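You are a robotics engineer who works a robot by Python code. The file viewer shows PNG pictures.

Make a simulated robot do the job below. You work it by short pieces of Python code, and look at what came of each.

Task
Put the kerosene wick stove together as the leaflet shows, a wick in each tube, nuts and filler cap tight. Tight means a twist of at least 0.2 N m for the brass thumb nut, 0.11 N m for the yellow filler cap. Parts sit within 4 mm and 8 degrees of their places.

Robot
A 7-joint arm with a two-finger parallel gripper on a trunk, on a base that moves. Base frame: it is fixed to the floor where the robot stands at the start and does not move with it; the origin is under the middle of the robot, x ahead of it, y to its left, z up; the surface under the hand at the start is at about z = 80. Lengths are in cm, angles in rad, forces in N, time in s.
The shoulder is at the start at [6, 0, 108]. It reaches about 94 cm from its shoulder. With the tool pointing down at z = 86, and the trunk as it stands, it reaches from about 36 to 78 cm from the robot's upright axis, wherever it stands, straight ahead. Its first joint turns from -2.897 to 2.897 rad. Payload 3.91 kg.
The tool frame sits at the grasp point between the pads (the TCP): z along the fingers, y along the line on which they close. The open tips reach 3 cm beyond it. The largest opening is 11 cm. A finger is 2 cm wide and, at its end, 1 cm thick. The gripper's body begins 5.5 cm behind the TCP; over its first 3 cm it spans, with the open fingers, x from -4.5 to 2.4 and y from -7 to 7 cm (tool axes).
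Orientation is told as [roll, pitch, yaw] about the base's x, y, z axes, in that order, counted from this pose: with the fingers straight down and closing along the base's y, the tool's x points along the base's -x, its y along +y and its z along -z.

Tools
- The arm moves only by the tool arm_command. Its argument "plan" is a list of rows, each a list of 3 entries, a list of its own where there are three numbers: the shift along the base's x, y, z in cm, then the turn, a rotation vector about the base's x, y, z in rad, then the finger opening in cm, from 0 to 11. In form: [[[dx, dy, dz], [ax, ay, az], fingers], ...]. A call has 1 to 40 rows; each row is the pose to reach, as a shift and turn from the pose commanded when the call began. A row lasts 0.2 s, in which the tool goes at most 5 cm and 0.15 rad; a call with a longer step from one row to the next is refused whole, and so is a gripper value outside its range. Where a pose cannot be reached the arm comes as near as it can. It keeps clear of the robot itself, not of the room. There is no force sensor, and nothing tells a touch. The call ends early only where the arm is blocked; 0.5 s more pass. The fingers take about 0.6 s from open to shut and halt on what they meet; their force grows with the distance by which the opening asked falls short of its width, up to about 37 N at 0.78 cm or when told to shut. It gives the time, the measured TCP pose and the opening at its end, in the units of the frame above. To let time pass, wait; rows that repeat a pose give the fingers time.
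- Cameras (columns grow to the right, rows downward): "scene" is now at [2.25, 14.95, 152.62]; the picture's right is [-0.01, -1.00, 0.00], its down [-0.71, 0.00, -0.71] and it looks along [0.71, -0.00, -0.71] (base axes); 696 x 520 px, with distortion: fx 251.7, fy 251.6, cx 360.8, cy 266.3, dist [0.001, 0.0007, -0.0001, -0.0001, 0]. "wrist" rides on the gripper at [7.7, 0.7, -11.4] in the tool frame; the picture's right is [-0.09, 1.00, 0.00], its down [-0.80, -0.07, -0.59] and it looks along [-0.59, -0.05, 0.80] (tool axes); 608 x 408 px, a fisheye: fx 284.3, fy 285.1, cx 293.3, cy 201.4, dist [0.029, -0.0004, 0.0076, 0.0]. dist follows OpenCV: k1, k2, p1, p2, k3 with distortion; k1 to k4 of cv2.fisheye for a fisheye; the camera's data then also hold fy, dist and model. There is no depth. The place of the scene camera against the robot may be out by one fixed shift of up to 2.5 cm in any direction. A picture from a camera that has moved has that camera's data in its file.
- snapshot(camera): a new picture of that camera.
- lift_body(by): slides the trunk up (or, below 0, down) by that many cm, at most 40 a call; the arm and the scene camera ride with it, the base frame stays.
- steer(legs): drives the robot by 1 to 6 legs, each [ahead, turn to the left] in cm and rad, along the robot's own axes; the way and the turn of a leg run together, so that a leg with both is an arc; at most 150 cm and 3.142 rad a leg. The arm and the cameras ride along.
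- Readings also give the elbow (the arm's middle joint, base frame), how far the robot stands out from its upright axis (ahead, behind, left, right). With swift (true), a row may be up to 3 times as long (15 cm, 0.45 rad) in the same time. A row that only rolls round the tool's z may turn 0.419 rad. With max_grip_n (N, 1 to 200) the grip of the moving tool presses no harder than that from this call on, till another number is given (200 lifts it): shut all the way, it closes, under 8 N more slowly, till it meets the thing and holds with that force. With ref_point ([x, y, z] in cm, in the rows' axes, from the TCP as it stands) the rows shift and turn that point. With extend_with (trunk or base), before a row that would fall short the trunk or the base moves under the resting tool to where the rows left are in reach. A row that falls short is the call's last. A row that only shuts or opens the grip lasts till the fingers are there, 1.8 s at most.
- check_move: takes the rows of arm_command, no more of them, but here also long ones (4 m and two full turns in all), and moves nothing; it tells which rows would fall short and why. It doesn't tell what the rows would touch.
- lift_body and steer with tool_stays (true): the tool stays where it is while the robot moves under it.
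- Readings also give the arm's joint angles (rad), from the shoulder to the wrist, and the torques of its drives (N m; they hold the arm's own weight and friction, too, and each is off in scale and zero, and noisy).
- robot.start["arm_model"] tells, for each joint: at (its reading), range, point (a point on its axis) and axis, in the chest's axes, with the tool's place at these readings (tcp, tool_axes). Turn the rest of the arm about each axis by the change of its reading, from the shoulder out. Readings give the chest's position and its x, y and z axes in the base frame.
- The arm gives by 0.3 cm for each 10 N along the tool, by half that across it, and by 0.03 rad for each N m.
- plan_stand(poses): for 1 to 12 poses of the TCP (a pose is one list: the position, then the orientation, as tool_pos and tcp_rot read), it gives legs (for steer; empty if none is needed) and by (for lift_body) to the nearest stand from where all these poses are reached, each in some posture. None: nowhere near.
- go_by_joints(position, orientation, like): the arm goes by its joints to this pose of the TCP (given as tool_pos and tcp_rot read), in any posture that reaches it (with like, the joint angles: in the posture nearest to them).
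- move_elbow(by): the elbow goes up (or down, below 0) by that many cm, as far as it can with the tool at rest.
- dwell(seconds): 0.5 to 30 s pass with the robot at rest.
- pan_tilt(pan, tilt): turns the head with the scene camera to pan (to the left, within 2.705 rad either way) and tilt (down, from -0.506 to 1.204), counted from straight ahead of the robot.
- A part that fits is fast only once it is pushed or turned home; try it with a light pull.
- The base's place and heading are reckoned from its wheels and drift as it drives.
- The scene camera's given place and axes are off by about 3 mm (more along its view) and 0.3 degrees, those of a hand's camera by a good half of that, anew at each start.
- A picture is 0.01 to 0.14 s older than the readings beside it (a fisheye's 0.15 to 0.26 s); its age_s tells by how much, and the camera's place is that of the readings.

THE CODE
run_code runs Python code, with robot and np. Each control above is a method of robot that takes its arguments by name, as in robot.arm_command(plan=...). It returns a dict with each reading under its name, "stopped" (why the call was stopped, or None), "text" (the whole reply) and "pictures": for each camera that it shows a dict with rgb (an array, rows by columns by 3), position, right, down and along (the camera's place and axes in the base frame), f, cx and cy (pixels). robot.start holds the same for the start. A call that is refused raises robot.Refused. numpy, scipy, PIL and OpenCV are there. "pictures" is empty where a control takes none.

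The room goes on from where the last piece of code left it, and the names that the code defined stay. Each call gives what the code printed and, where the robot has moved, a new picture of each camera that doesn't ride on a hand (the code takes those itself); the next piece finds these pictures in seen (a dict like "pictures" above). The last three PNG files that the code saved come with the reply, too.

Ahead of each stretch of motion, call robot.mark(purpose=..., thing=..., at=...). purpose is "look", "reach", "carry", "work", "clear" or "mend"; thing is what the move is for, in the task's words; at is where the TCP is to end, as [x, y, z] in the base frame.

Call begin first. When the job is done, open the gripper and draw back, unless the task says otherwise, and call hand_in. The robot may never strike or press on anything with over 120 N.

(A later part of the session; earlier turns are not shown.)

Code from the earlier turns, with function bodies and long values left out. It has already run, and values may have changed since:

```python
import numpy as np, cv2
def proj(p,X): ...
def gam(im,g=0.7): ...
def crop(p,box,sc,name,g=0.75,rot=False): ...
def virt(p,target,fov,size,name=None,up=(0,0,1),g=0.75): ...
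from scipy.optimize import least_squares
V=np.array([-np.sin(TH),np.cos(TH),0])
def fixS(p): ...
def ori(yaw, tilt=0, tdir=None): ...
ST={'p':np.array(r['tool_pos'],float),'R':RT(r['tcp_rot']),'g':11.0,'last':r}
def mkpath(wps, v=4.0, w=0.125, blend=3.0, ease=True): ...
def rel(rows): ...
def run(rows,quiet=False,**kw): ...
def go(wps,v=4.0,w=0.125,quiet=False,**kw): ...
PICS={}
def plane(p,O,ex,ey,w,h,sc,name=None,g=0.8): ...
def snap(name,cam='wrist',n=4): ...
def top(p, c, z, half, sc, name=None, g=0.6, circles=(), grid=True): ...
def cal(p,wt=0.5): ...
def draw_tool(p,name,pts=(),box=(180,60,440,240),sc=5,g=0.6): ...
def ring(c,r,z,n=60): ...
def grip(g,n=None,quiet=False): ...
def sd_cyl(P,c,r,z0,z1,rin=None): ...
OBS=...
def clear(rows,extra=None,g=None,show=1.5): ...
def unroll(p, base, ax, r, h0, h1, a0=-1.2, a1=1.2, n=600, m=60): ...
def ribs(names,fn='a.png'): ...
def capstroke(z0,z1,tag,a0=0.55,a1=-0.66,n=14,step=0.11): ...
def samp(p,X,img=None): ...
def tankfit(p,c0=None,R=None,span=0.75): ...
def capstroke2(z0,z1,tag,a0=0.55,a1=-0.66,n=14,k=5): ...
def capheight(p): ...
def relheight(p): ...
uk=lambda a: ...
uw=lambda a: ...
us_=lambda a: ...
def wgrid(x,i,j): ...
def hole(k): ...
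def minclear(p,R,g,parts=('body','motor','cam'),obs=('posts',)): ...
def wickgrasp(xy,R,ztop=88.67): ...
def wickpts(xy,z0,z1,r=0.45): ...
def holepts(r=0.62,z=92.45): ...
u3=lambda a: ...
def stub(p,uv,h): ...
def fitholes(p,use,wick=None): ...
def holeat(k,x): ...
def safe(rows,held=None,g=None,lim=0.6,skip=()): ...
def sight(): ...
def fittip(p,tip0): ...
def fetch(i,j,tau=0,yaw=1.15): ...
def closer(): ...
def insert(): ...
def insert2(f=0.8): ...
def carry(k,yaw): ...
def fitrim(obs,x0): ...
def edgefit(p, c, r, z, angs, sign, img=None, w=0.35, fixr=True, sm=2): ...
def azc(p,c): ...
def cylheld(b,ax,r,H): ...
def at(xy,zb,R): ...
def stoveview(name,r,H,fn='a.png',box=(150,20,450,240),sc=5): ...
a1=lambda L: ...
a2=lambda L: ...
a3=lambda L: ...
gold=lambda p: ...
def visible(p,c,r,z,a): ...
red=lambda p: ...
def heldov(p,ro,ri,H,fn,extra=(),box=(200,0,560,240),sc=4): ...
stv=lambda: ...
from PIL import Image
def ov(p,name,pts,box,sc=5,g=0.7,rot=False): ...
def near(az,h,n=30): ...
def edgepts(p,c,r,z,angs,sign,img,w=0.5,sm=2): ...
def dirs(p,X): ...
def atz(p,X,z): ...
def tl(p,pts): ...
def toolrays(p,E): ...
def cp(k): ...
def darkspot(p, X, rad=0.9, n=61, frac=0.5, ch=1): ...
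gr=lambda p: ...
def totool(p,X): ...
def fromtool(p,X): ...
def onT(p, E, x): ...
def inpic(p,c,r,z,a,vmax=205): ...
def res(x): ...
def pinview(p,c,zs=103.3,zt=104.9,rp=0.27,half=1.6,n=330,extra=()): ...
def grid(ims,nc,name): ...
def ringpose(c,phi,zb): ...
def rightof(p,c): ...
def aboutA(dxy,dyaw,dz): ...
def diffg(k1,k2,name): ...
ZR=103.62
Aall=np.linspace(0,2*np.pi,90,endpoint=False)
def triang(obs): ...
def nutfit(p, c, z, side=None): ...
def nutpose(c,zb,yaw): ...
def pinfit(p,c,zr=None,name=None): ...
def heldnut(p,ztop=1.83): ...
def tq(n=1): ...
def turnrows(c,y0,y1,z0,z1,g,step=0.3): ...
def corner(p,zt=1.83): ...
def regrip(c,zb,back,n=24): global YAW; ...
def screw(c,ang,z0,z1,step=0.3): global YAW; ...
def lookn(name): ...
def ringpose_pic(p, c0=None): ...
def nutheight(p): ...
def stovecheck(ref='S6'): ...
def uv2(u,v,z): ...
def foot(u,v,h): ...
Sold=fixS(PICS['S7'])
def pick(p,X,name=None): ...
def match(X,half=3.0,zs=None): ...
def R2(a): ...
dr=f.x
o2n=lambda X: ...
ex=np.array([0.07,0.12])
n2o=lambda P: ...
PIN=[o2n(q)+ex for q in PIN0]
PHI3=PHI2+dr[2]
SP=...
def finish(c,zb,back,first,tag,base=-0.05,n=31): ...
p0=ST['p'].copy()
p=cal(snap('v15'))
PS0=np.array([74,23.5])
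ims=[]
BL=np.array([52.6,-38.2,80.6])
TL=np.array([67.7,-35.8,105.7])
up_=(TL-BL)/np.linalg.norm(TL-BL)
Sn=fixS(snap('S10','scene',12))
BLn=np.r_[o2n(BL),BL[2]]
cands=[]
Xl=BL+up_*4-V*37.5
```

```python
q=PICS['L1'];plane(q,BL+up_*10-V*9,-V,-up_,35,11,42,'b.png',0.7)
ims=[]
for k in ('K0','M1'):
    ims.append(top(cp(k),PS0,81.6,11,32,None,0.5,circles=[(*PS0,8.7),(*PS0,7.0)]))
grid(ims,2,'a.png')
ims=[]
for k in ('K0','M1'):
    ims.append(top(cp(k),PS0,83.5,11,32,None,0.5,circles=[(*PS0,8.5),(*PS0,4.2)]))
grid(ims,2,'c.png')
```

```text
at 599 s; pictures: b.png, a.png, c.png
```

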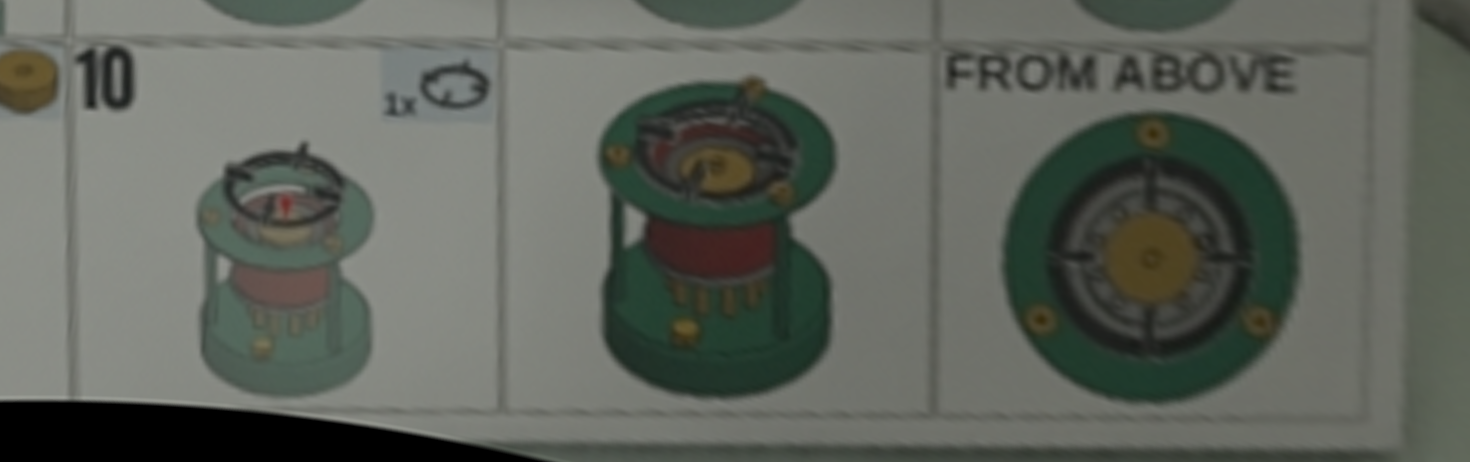

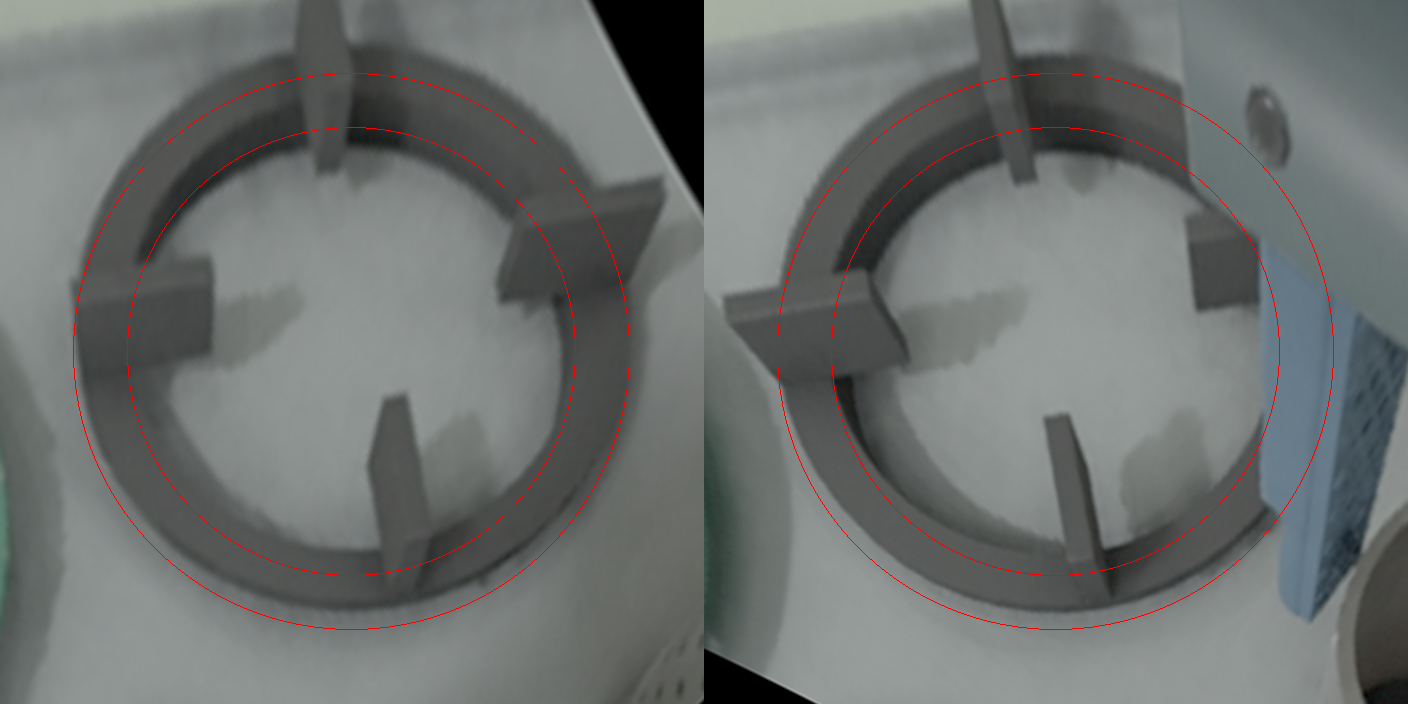

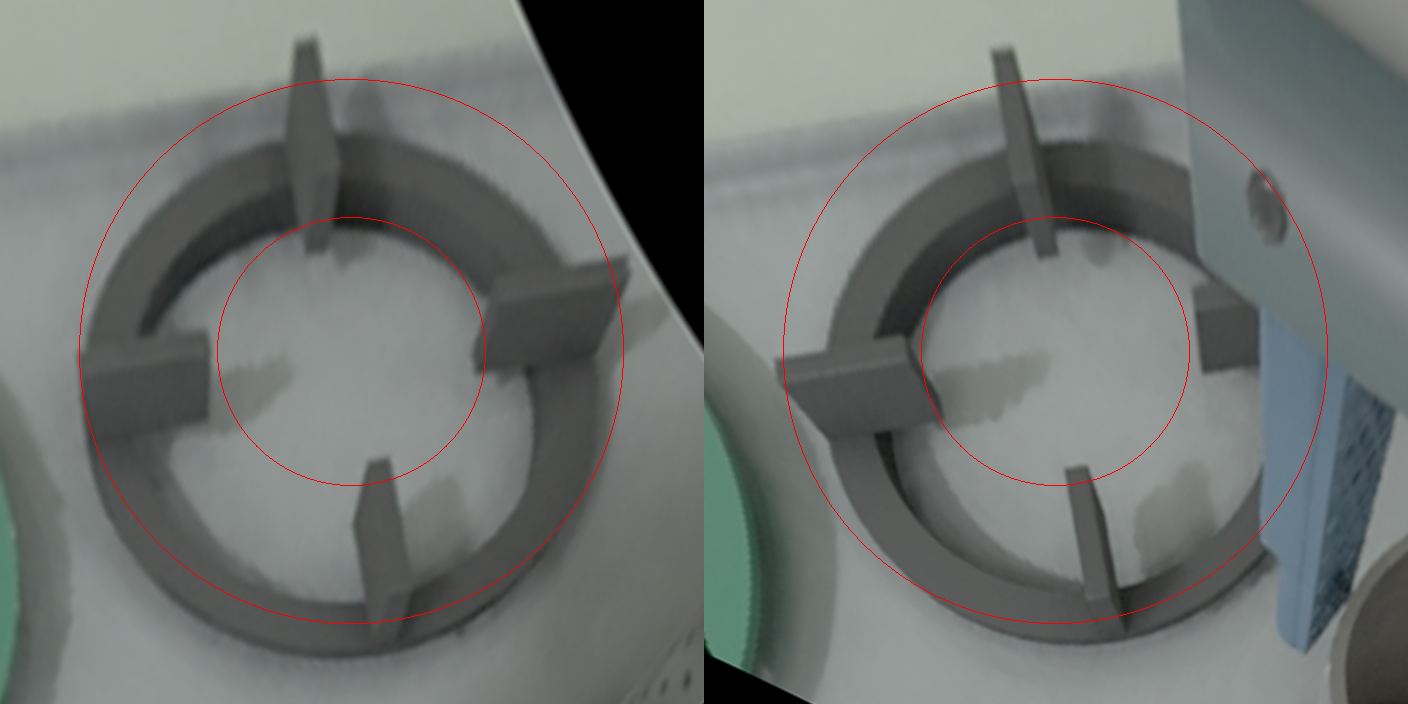

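```python
PS=o2n(np.array([74.62,23.43]))+ex;aP=np.radians(10.5)+dr[2];print(PS)
aG=aP+1.5*np.pi;eG=np.array([np.cos(aG),np.sin(aG)]);Rs=ori(aG-2*np.pi);pg=np.r_[PS+5.45*eG,84.65];print(Rs[:,0],-eG)
p0=ST['p'].copy()
go([(p0+[0,0,2.6],None,4.0)],1.3,quiet=True)
wps=[(np.array([88,-25,109.9]),ori(-2.0),3.5),(np.array([79,0,106.]),ori(-1.55),3),(pg+[0,-1,9],Rs,3),(pg+[0,0,6.5],Rs,3),(pg+[0,0,4.5],Rs,3)]
rows=mkpath(wps,[3,4,3.5,1.6,0.6],w=0.135);clear(rows,show=5)
print(robot.check_move(plan=rel(rows+[(pg,Rs,3.)]))['text'])
```

```text
[75.454 22.098]
[-0.169  0.986  0.   ] [-0.169  0.986]
25 rows {('finger', 'nutF'): (1.48, 0), ('finger', 'posts'): (1.75, 0), ('finger', 'nutL'): (2.12, 5), ('finger', 'gring'): (2.96, 0), ('finger', 'drum'): (4.23, 0), ('wrist', 'shelf'): (4.44, 5), ('finger', 'osleeve'): (4.54, 1), ('cam', 'wall'): (4.81, 0)}
every row is in reach
at 600 s; pictures: scene
```

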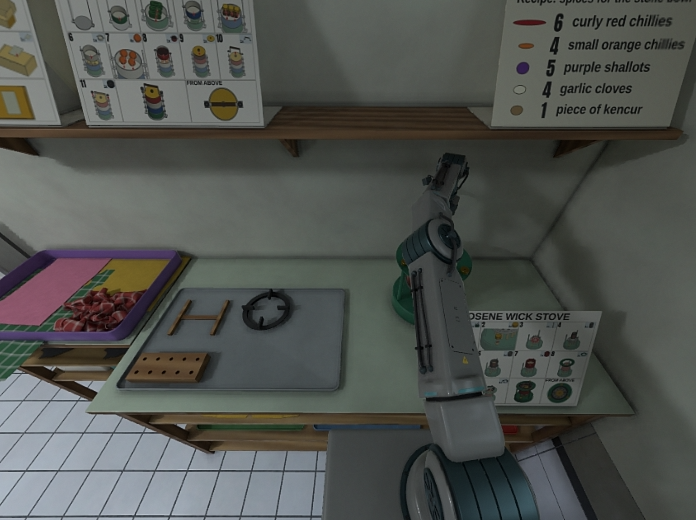

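```python
robot.mark(purpose='reach',thing='black pot support',at=[float(v) for v in pg])
r=run(rows);print(r['elbow'],r['chest position'])
p=cal(snap('w2'));PICS['w2']=p
def prongs(c,a0,z,r0=4.4,r1=8.5,h=0.32):
    o=[]
    for k in range(4):
        e=np.array([np.cos(a0+k*np.pi/2),np.sin(a0+k*np.pi/2)]);n=np.array([-e[1],e[0]])
        for s in(1,-1): o+=[np.r_[c+r_*e+s*h*n,z] for r_ in np.linspace(r0,r1,9)]
    return np.array(o)
draw_tool(p,'b.png',[(ring(PS,8.6,81.55),'red'),(ring(PS,6.85,81.55),'red'),(prongs(PS,aP,83.7),'yellow')],box=(130,0,470,240),sc=4,g=0.5)
print(p['T'],ST['p'])
```

```text
t 605.6 pos [76.2, 16.6, 89.16] rot [0.004, 0.002, -1.404] gap 3.03 err [-0.18 -0.13  0.01] [ 0.003 -0.004 -0.003] 
  q [-0.997, 1.452, -0.948, 0.756, 1.014, 1.251, 1.937] tau [0.59, -40.83, -6.83, -6.85, 0.0, -0.1, -0.07]
[48.67, -3.34, 118.82] [24.97, -38.19, 116.45]
[76.171 16.638 89.212] [76.377 16.726 89.15 ]
at 606 s; pictures: scene, b.png
```

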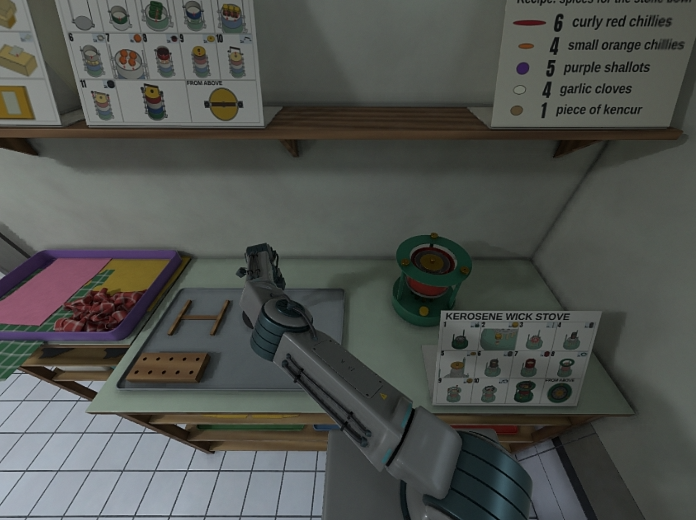

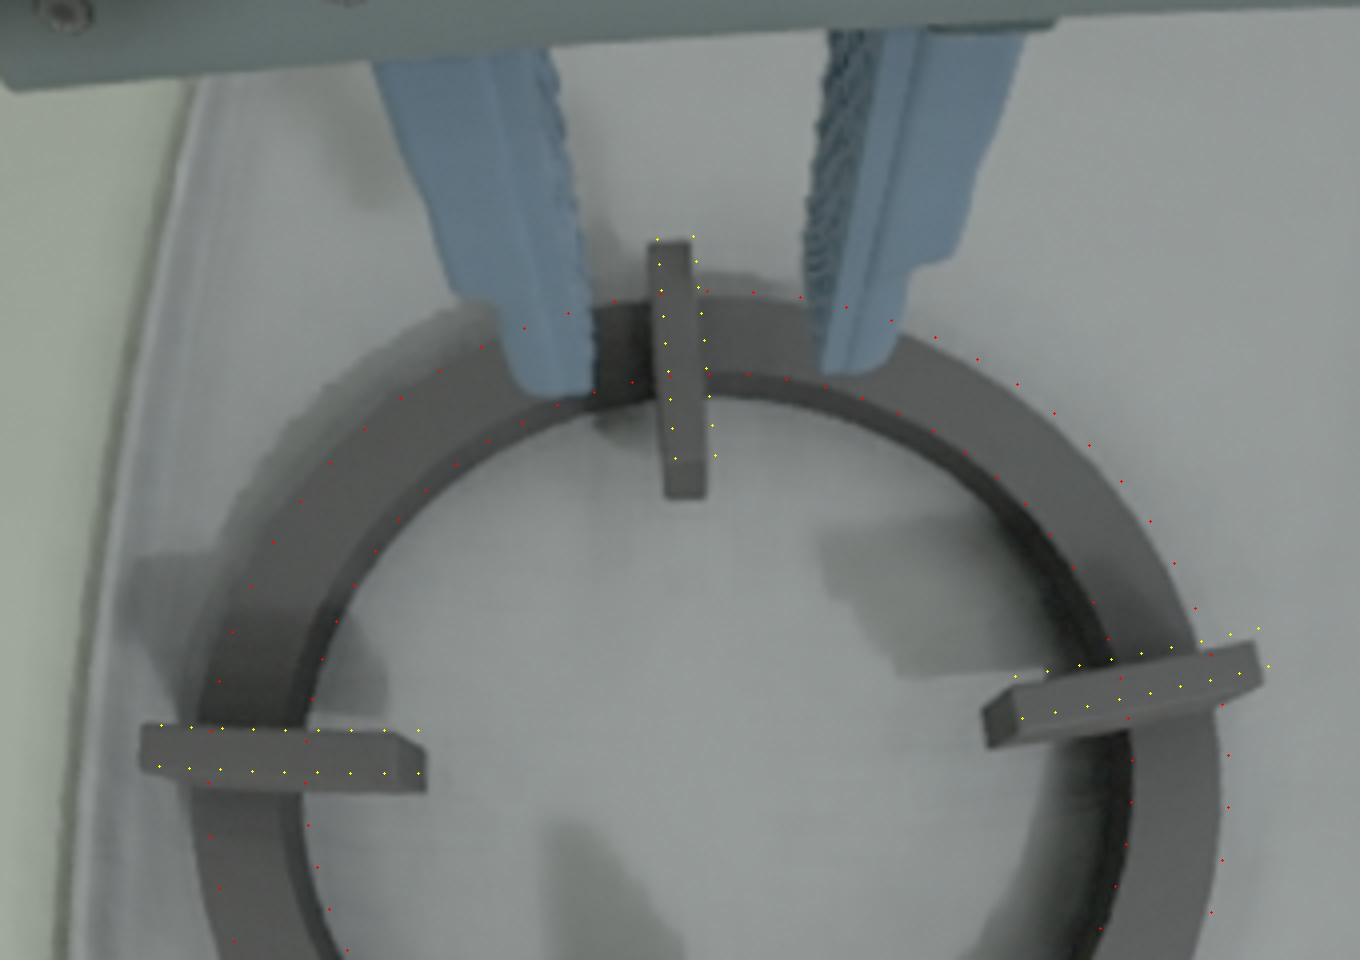

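```python
Rs=ori(aG-2*np.pi-0.012);pg2=pg+0.32*Rs[:,1]+0.06*Rs[:,0]+[0,0,0.1]
go([(pg2+[0,0,2.4],Rs,2.4),(pg2,Rs,1.9)],[1.0,0.6])
grip(0,200)
p=cal(snap('w3'));PICS['w3']=p
pe=np.r_[SP+5.45*np.array([np.cos(PHI3+1.5*np.pi),np.sin(PHI3+1.5*np.pi)]),107.1]
robot.mark(purpose='carry',thing='black pot support',at=[float(v) for v in pe])
go([(pg2+[0,0,1.2],Rs,0),(pg2+[-0.3,-1.0,7],Rs,0)],[0.7,1.8])
q=cal(snap('w4'));PICS['w4']=q
a=gam(p['rgb'],0.5)[...,1];b=gam(q['rgb'],0.5)[...,1]
Image.fromarray(np.stack([a,b,b],-1)).crop((100,0,500,240)).resize((1400,840),Image.BICUBIC).rotate(180).save('a.png')
```

```text
t 607.8 pos [76.63, 16.59, 84.9] rot [0.002, -0.001, -1.411] gap 1.94 err [-0.05 -0.25  0.15] [-0.001 -0.002  0.002] 
  q [-0.956, 1.536, -0.923, 0.663, 1.012, 1.218, 1.981] tau [0.27, -41.84, -6.61, -6.74, 0.1, 0.02, -0.05]
t 608.3 pos [76.63, 16.6, 84.92] rot [0.002, -0.001, -1.411] gap 0.75 err [-0.05 -0.24  0.17] [-0.001 -0.002  0.002] 
  q [-0.955, 1.536, -0.923, 0.661, 1.012, 1.22, 1.983] tau [0.04, -40.91, -6.02, -7.01, 0.08, -0.06, -0.04]
t 610.3 pos [76.19, 15.81, 91.79] rot [-0.001, -0.006, -1.408] gap 0.75 err [-0.19 -0.03  0.04] [-0.006  0.     0.005] 
  q [-1.011, 1.386, -0.927, 0.826, 0.969, 1.258, 1.922] tau [0.95, -43.97, -8.25, -9.29, 0.17, -0.05, -0.03]
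at 610 s; pictures: scene, a.png
```

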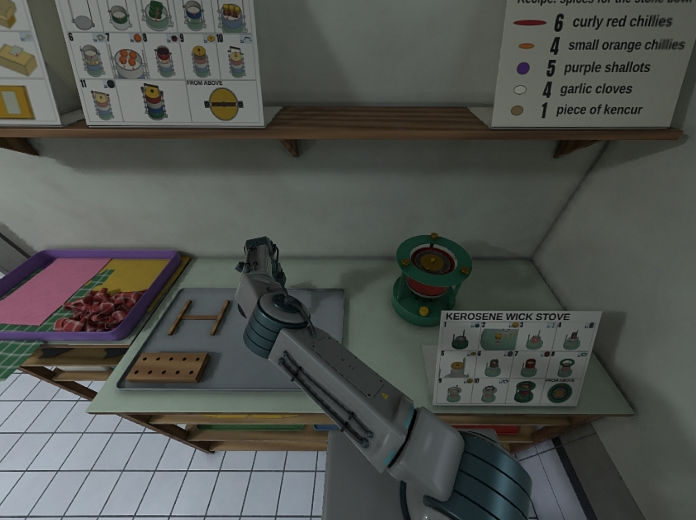

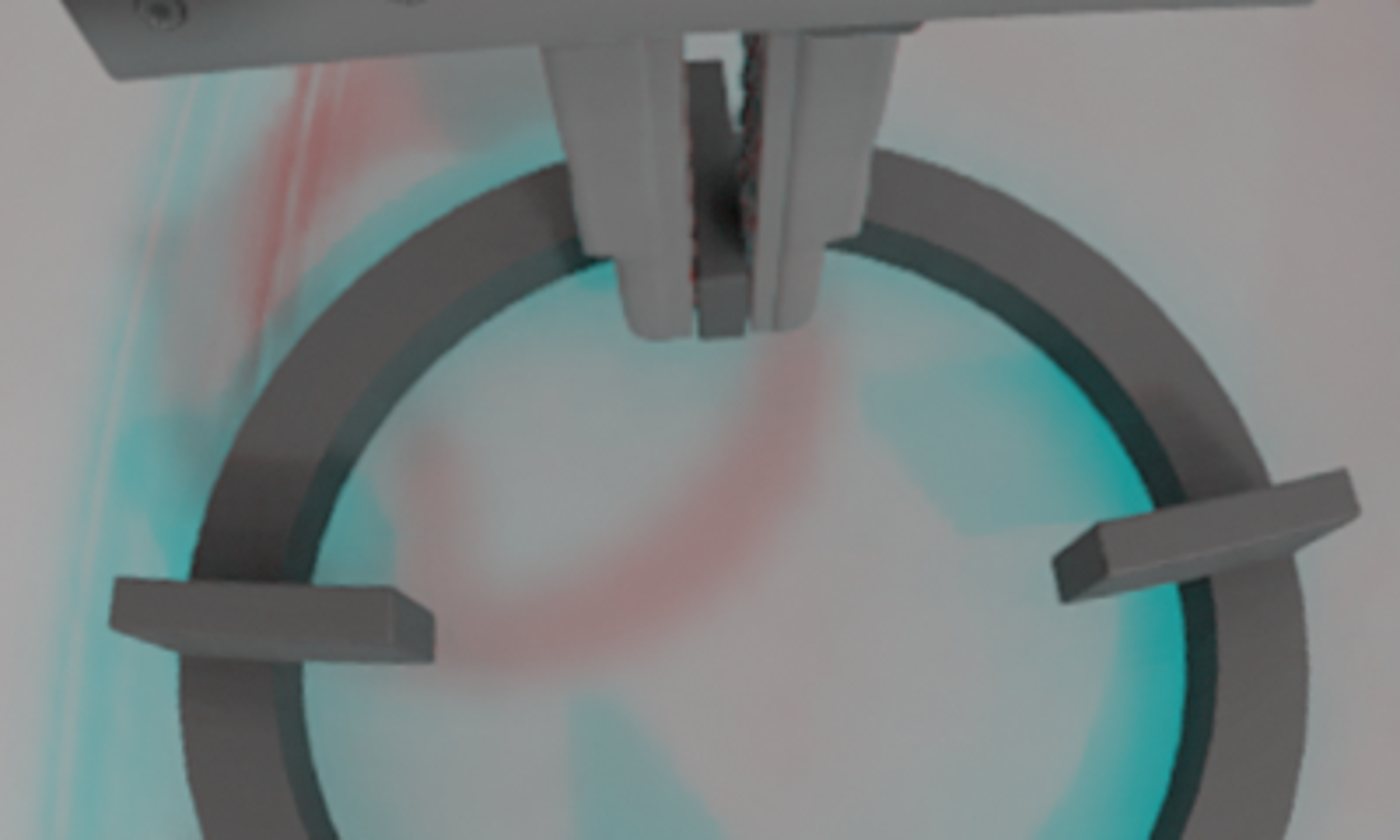

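```python
print(p['T'])
zbt=p['T'][2]-80.35
cw=fromtool(q,[5.45,0,zbt]);I_=q['rgb'].sum(2)
aT=np.arctan2(*(-q['R'][:2,0])[::-1])
aa=aT+np.radians(np.r_[np.linspace(22,72,25),np.linspace(-72,-22,25),np.linspace(108,125,8),np.linspace(-125,-108,8)])
ok=lambda r_,z_:aa[[5<u[1]<215 for u in proj(q,np.c_[cw[0]+r_*np.cos(aa),cw[1]+r_*np.sin(aa),np.full(len(aa),z_)])]]
Ei=edgepts(q,cw,6.85,cw[2],ok(6.85,cw[2]),-1,I_,0.5)
Eo=edgepts(q,cw,8.6,cw[2]+1.2,ok(8.6,cw[2]+1.2),+1,I_,0.5)
Et=edgepts(q,cw,6.85,cw[2]+1.2,ok(6.85,cw[2]+1.2),+1,I_,0.25)
def res(x):
    f=lambda E,z,r:np.linalg.norm(onT(q,E,[x[0],x[1],z,0,0])[:,:2]-x[:2],axis=1)-r
    return np.r_[f(Ei,zbt,x[2]),f(Eo,x[4],x[3]),f(Et,x[4],x[2])]
f=least_squares(res,[5.45,0,6.85,8.6,zbt-1.2],loss='cauchy',f_scale=0.03);xs=f.x;print(zbt,xs,np.median(abs(f.fun)))
cF_=fromtool(q,[xs[0],xs[1],xs[4]]);cB_=fromtool(q,[xs[0],xs[1],zbt])
draw_tool(q,'b.png',[(ring(cF_,xs[3],cF_[2]),'red'),(ring(cF_,xs[2],cF_[2]),'red'),(ring(cB_,xs[2],cB_[2]),'cyan'),(prongs(cF_[:2],aT,cF_[2]+2.2,4.4,8.5,0.38),'yellow')],box=(100,0,500,240),sc=3,g=0.5)
```

```text
[76.585 16.648 84.834]
4.484136987695507 [5.516 0.018 7.102 8.737 3.287] 0.011106263972891384
at 610 s; pictures: b.png
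```

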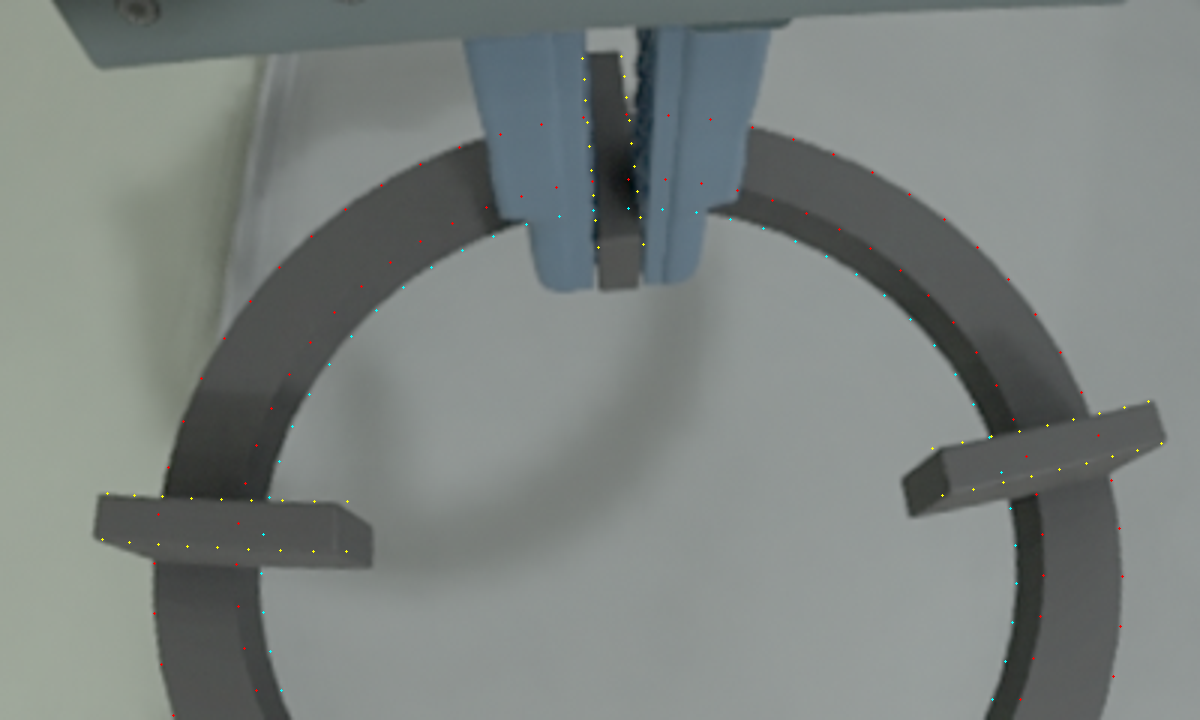

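```python
SB_=np.array([5.52,0.02,4.48])
Rp=ori(PHI3+1.5*np.pi-2*np.pi)
def suppose(c,zb): return np.r_[c,zb]-Rp@SB_
held=np.concatenate([cylheld(SB_,np.array([0,0,-1.]),7.5,1.2),cylheld(SB_-[0,0,0.85],np.array([0,0,-1.]),8.74,0.35)])
cS_=SP+[0.03,-0.0]
wps=[(np.array([78,7,103.]),Rs,0),(np.array([82,-10,111.]),ori(-1.5),0),(suppose(cS_,106.45)+[-1.5,5,0],Rp,0),(suppose(cS_,106.35),Rp,0),(suppose(cS_,104.8),Rp,0)]
rows=mkpath(wps,[3,3.5,3.2,1.8,0.4]);clear(rows,extra=held,g=0.75,show=5)
print(robot.check_move(plan=rel(rows))['text'])
for r_ in rows[::2]: print(r_[0].round(1),end=' ')
```

```text
28 rows {('held', 'nutL'): (0.39, 27), ('held', 'nutF'): (0.7, 27), ('held', 'gring'): (1.18, 27), ('held', 'posts'): (1.49, 20), ('held', 'nutR'): (1.86, 27), ('held', 'drum'): (2.45, 27), ('finger', 'nutL'): (2.85, 17), ('finger', 'posts'): (2.96, 16), ('held', 'osleeve'): (3.14, 27), ('wrist', 'shelf'): (3.4, 20), ('held', 'spreader'): (3.55, 19), ('finger', 'gring'): (3.7, 27), ('finger', 'drum'): (3.94, 27), ('finger', 'osleeve'): (4.18, 27), ('finger', 'nutR'): (4.47, 27), ('finger', 'spreader'): (4.63, 27)}
every row is in reach
[76.5 15.2 92.5] [77.1 11.7 97. ] [ 77.8   8.1 101.6] [ 79.    2.9 104.9] [ 80.4  -3.  107.7] [ 81.8  -9.  110.5] [ 83.3 -15.  111. ] [ 84.9 -21.  111. ] [ 86.5 -26.9 111. ] [ 88.1 -32.9 110.9] [ 89.4 -38.  110.9] [ 90.4 -41.2 110.8] [ 90.6 -41.8 110.2] [ 90.6 -41.8 109.4]
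at 610 s; pictures: scene
```

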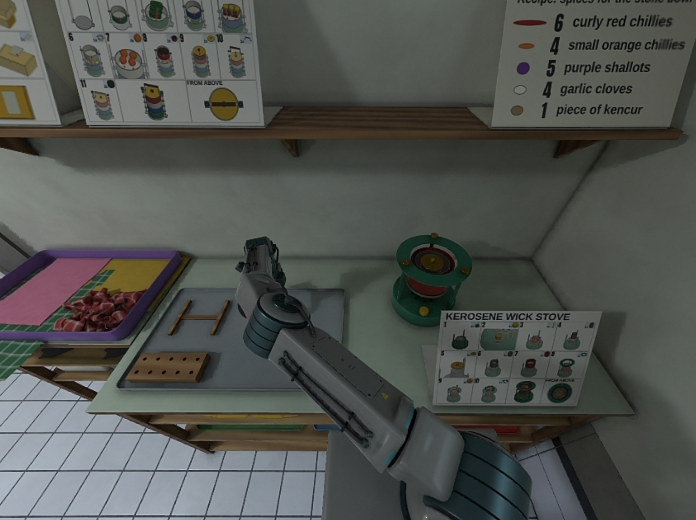

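```python
OBS['nutL']=lambda P: sd_cyl(P,PIN[1],1.35,103.6,105.1);OBS['nutR']=lambda P: sd_cyl(P,PIN[2],1.35,103.6,105.1);OBS['gring']=lambda P: sd_cyl(P,SP,12.33,103.3,103.62,7.77)
clear(rows,extra=held,g=0.75,show=3)
r=run(rows)
p=cal(snap('w5',n=6));PICS['w5']=p
cF_=fromtool(p,[5.52,0.02,3.29])
draw_tool(p,'b.png',[(ring(SP,12.33,ZR),'red'),(ring(SP,7.77,ZR),'red'),(ring(cF_,8.74,cF_[2]),'yellow')]+[(ring(PIN[k],1.33,105.08,20),'cyan') for k in range(3)],box=(40,0,560,240),sc=3,g=0.5)
print(ringpose_pic(p),fromtool(p,SB_),p['T'],ST['p'])
```

```text
28 rows {('held', 'nutF'): (0.7, 27), ('held', 'nutL'): (0.78, 27), ('held', 'nutR'): (0.78, 27), ('held', 'gring'): (1.2, 27), ('held', 'posts'): (1.49, 20), ('held', 'drum'): (2.45, 27), ('finger', 'nutL'): (2.86, 16), ('finger', 'gring'): (2.88, 27), ('finger', 'posts'): (2.96, 16)}
t 616.4 pos [90.56, -42.1, 109.34] rot [-0.002, 0.002, -1.599] gap 0.75 err [-0.04 -0.27  0.06] [0.002 0.002 0.007] 
  q [-0.34, 0.974, -1.098, 1.365, 0.864, 1.316, 0.984] tau [0.72, -35.09, -10.16, -9.89, 0.25, 0.19, 0.01]
(array([ 90.686, -36.485]), np.float64(103.71972568791115), np.float64(0.022152154984118155), 151) [ 90.672 -36.503 104.853] [ 90.495 -42.019 109.334] [ 90.6   -41.833 109.28 ]
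at 616 s; pictures: scene, b.png
```

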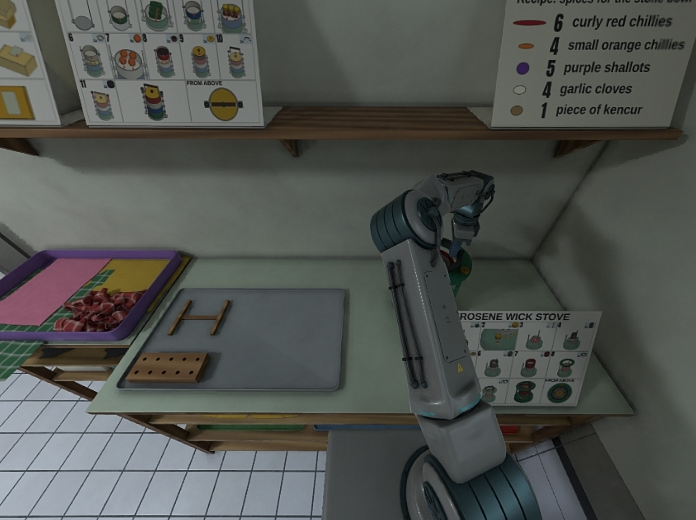

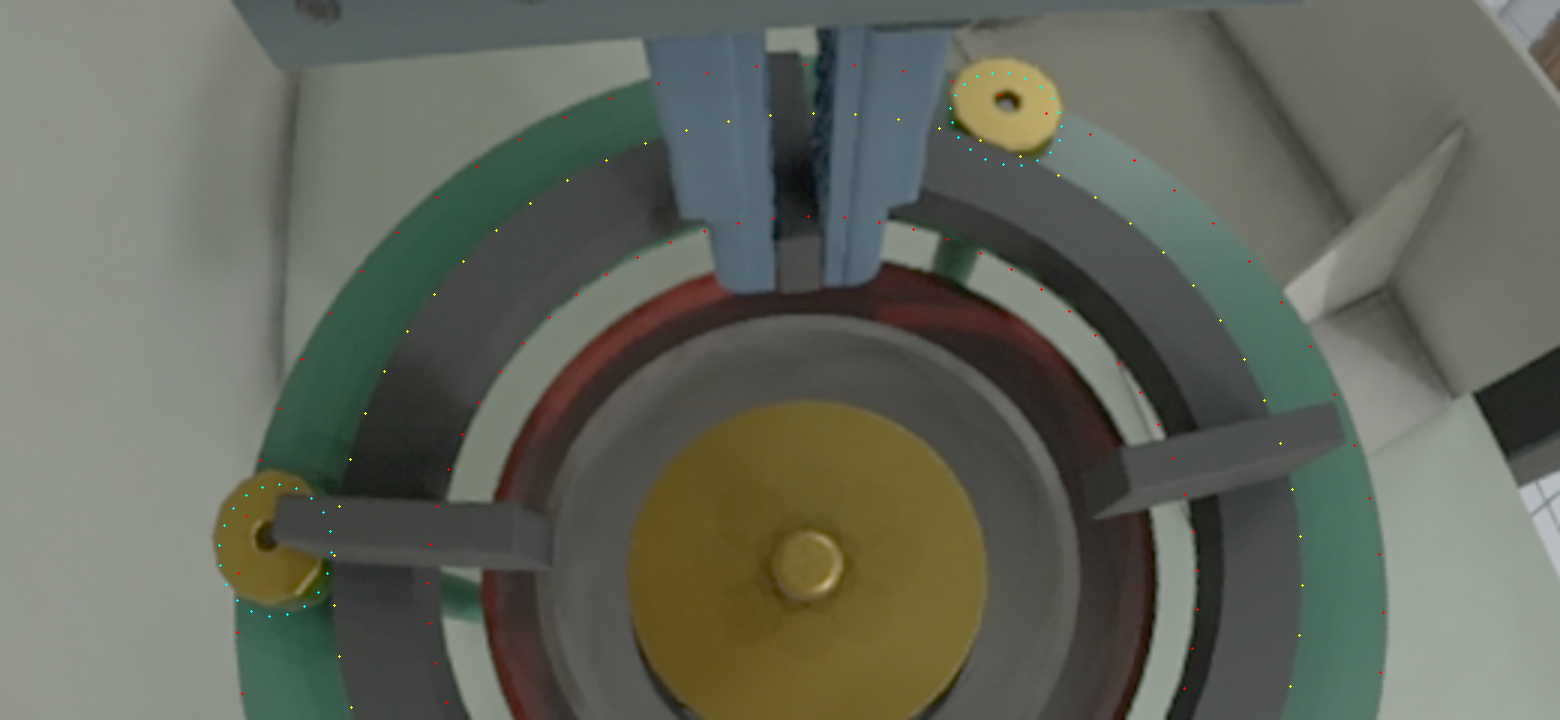

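```python
p=PICS['w5'];G_=gr(p)/(p['rgb'].sum(2)+1)*100
aa=np.radians(np.r_[np.linspace(-68,-14,30),np.linspace(10,22,6),np.linspace(160,215,30)])
print(edgefit(p,SP+[0,-0.2],12.33,103.7,aa,-1,G_,0.5,False))
print([darkspot(p,np.r_[PIN[k]+[0,-0.22],105.08],0.7,ch=0)[0] for k in (2,)])
cS_=cS_+[0.06,0.02]
r=go([(suppose(cS_,104.0),Rp,0),(suppose(cS_,103.2),Rp,0)],[0.45,0.3]);t0=tq()
q=cal(snap('w6'));PICS['w6']=q
a=gam(p['rgb'],0.5)[...,1];b=gam(q['rgb'],0.5)[...,1]
Image.fromarray(np.stack([a,b,b],-1)).crop((60,0,540,240)).resize((1440,720),Image.BICUBIC).rotate(180).save('a.png');crop(q,(60,0,540,240),3,'b.png',0.5,True)
```

```text
(array([ 90.688, -36.485,  12.342]), np.float64(0.012598413886662385))
[array([ 85.025, -45.725, 105.08 ])]
t 617.9 pos [90.62, -41.87, 107.58] rot [-0.002, 0.002, -1.599] gap 0.75 err [-0.04 -0.06 -0.1 ] [0.002 0.002 0.007] 
  q [-0.339, 0.99, -1.08, 1.381, 0.876, 1.285, 0.977] tau [0.24, -36.39, -10.81, -9.33, 0.23, 0.07, -0.05]
at 618 s; pictures: scene, a.png, b.png
```

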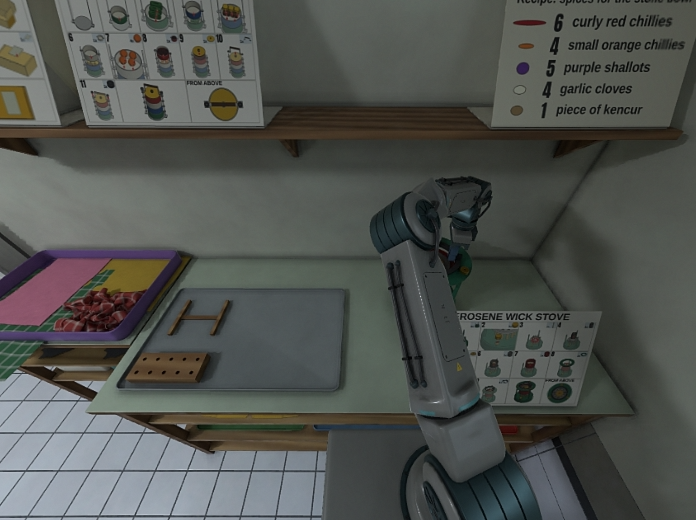

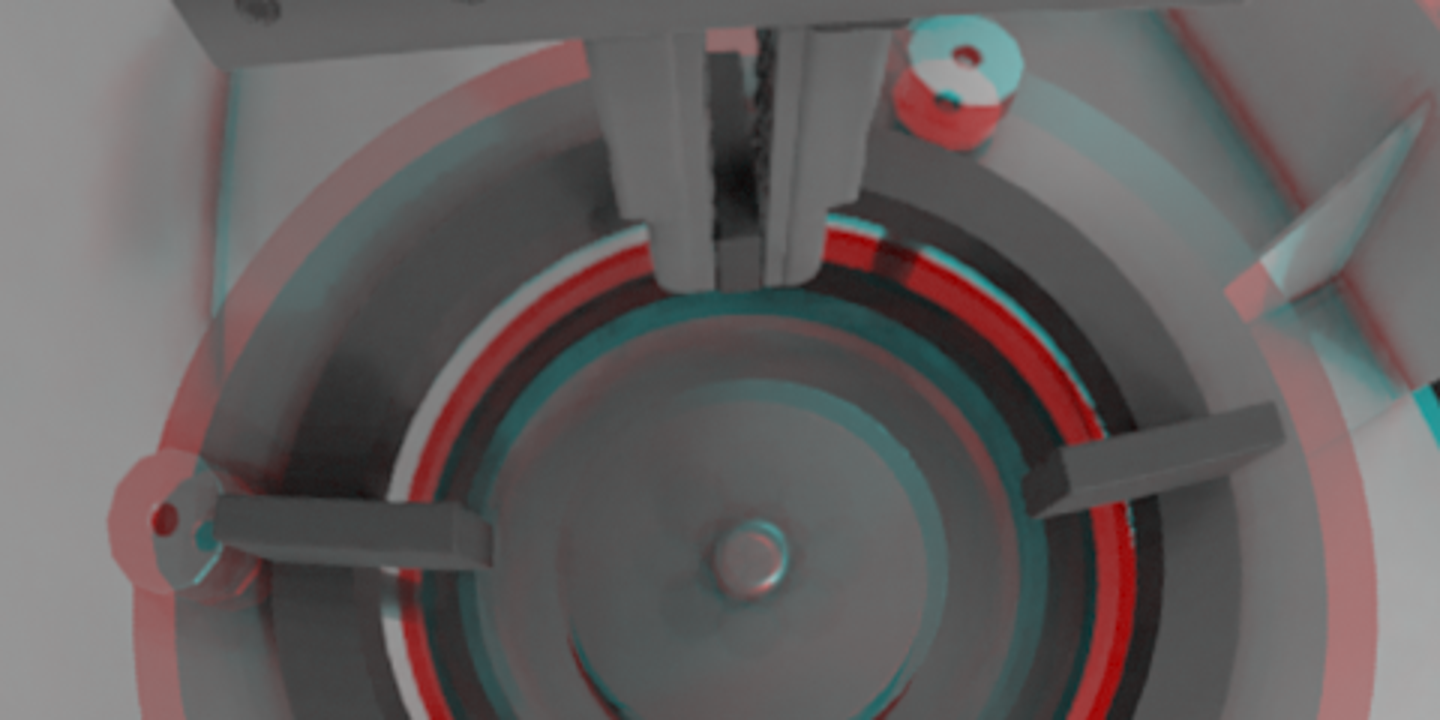

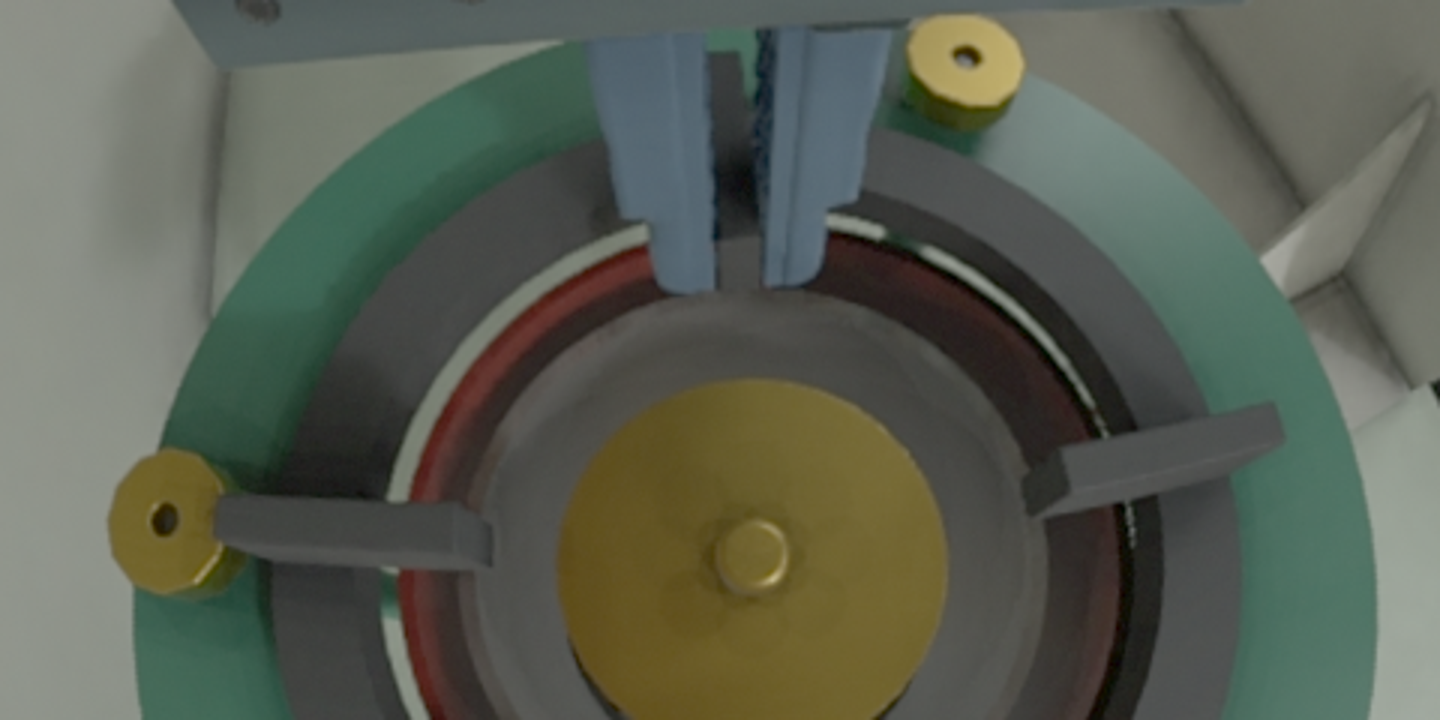

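```python
for zb in (102.9,102.72,102.55):
    r=go([(suppose(cS_,zb),Rp,0)],0.25);F=(tq()[1]-t0[1])/0.6;print(zb,'F',round(F,1))
    if F>2.5: break
p=cal(snap('w7'));PICS['w7']=p
a=gam(q['rgb'],0.5)[...,1];b=gam(p['rgb'],0.5)[...,1]
Image.fromarray(np.stack([a,b,b],-1)).crop((60,0,540,240)).resize((1440,720),Image.BICUBIC).rotate(180).save('a.png')
```

```text
t 618.7 pos [90.75, -42.0, 107.55] rot [-0.002, 0.002, -1.599] gap 0.75 err [ 0.09 -0.19  0.17] [0.002 0.002 0.007] 
  q [-0.333, 0.993, -1.077, 1.381, 0.878, 1.281, 0.976] tau [0.02, -36.39, -10.11, -9.94, 0.26, 0.04, -0.04]
102.9 F 0.0
t 619.3 pos [90.57, -41.96, 107.37] rot [0.0, 0.002, -1.599] gap 0.75 err [-0.09 -0.15  0.17] [ 0.002 -0.     0.007] 
  q [-0.337, 0.993, -1.077, 1.384, 0.88, 1.278, 0.976] tau [0.17, -33.03, -8.93, -8.92, 0.21, 0.3, -0.04]
102.72 F 5.6
at 619 s; pictures: scene, a.png
```

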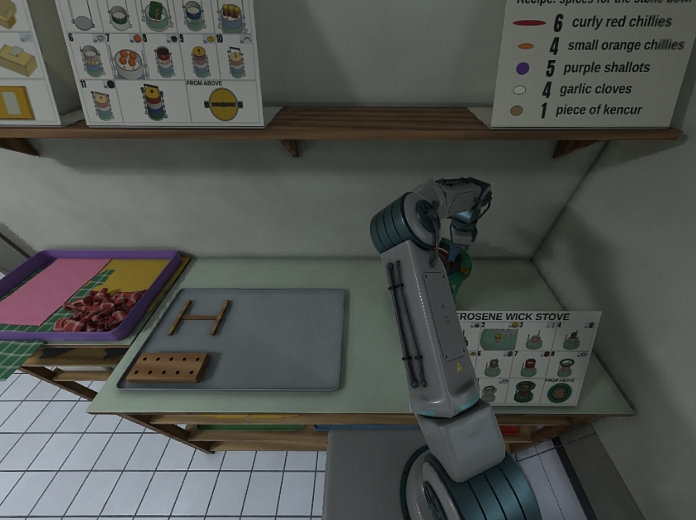

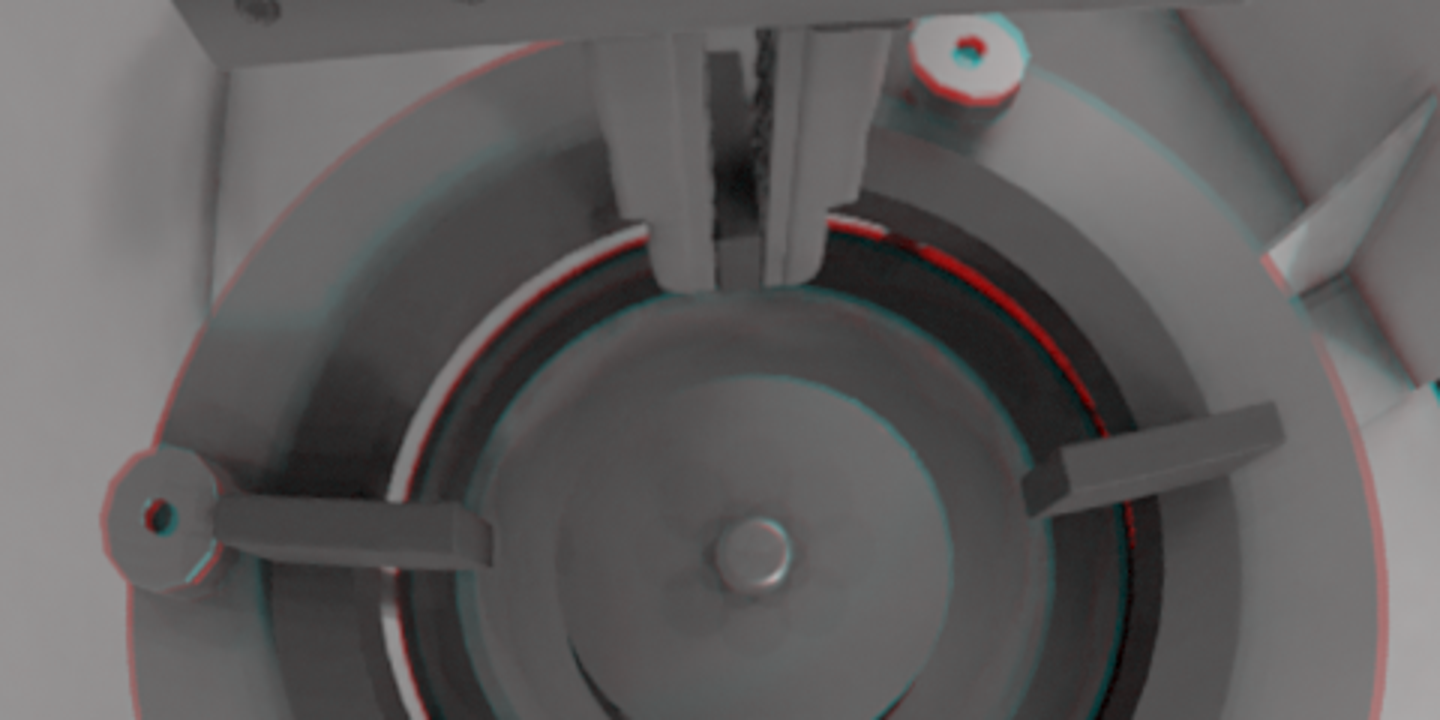

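```python
p0=ST['p'].copy()
robot.mark(purpose='clear',thing='black pot support',at=[float(p0[0]),float(p0[1]),110.8])
run([(p0+[0,0,0.1],Rp,2.2)],quiet=True)
go([(p0+[0,0,2.6],Rp,2.4),(p0+[0,0,3.6],Rp,2.6)],[1.0,0.4])
p=cal(snap('x1',n=8));PICS['x1']=p
crop(p,(60,0,540,240),3,'b.png',0.5,True)
G_=gr(p)/(p['rgb'].sum(2)+1)*100
aa=np.radians(np.r_[np.linspace(-68,-14,30),np.linspace(10,20,6),np.linspace(163,215,30)])
xo,e=edgefit(p,SP+[-0.1,-0.17],12.33,103.68,aa,-1,G_,0.5,False);print('ring',xo,e);C=xo[:2]
zr=p['position'][2]-(p['position'][2]-103.68)*12.33/xo[2];print('ring z',zr)
aa=np.radians(np.r_[np.linspace(-68,-14,30),np.linspace(12,20,4),np.linspace(190,220,20)])
x,e=edgefit(p,C,8.74,zr+0.38,aa,+1,G_,0.5,False);print('support',x[:2]-C,x[2],e)
gd=(p['rgb'][...,0]+p['rgb'][...,1])/2-p['rgb'][...,2]
x,e=edgefit(p,C,3.88,zr-1.97,inpic(p,C,3.88,zr-1.97,Aall),-1,gd,0.6,False);print('spreader',x[:2]-C,x[2],e)
top(p,C,zr+2.6,13.5,36,'a.png',0.5,circles=[(*C,8.5)])
```

```text
t 621.6 pos [90.76, -42.05, 110.9] rot [0.0, 0.002, -1.599] gap 2.57 err [ 0.1  -0.24  0.1 ] [ 0.002 -0.     0.007] 
  q [-0.333, 0.951, -1.094, 1.344, 0.84, 1.335, 1.004] tau [0.19, -32.11, -9.03, -8.99, -0.02, 0.05, -0.04]
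ring [ 90.676 -36.471  12.543] 0.019626836529352154
ring z 103.99658136837364
support [0.134 0.015] 8.712738800995542 0.012242618380504666
spreader [0.232 0.108] 3.856101775666157 0.008419771331356074
at 622 s; pictures: scene, b.png, a.png
```

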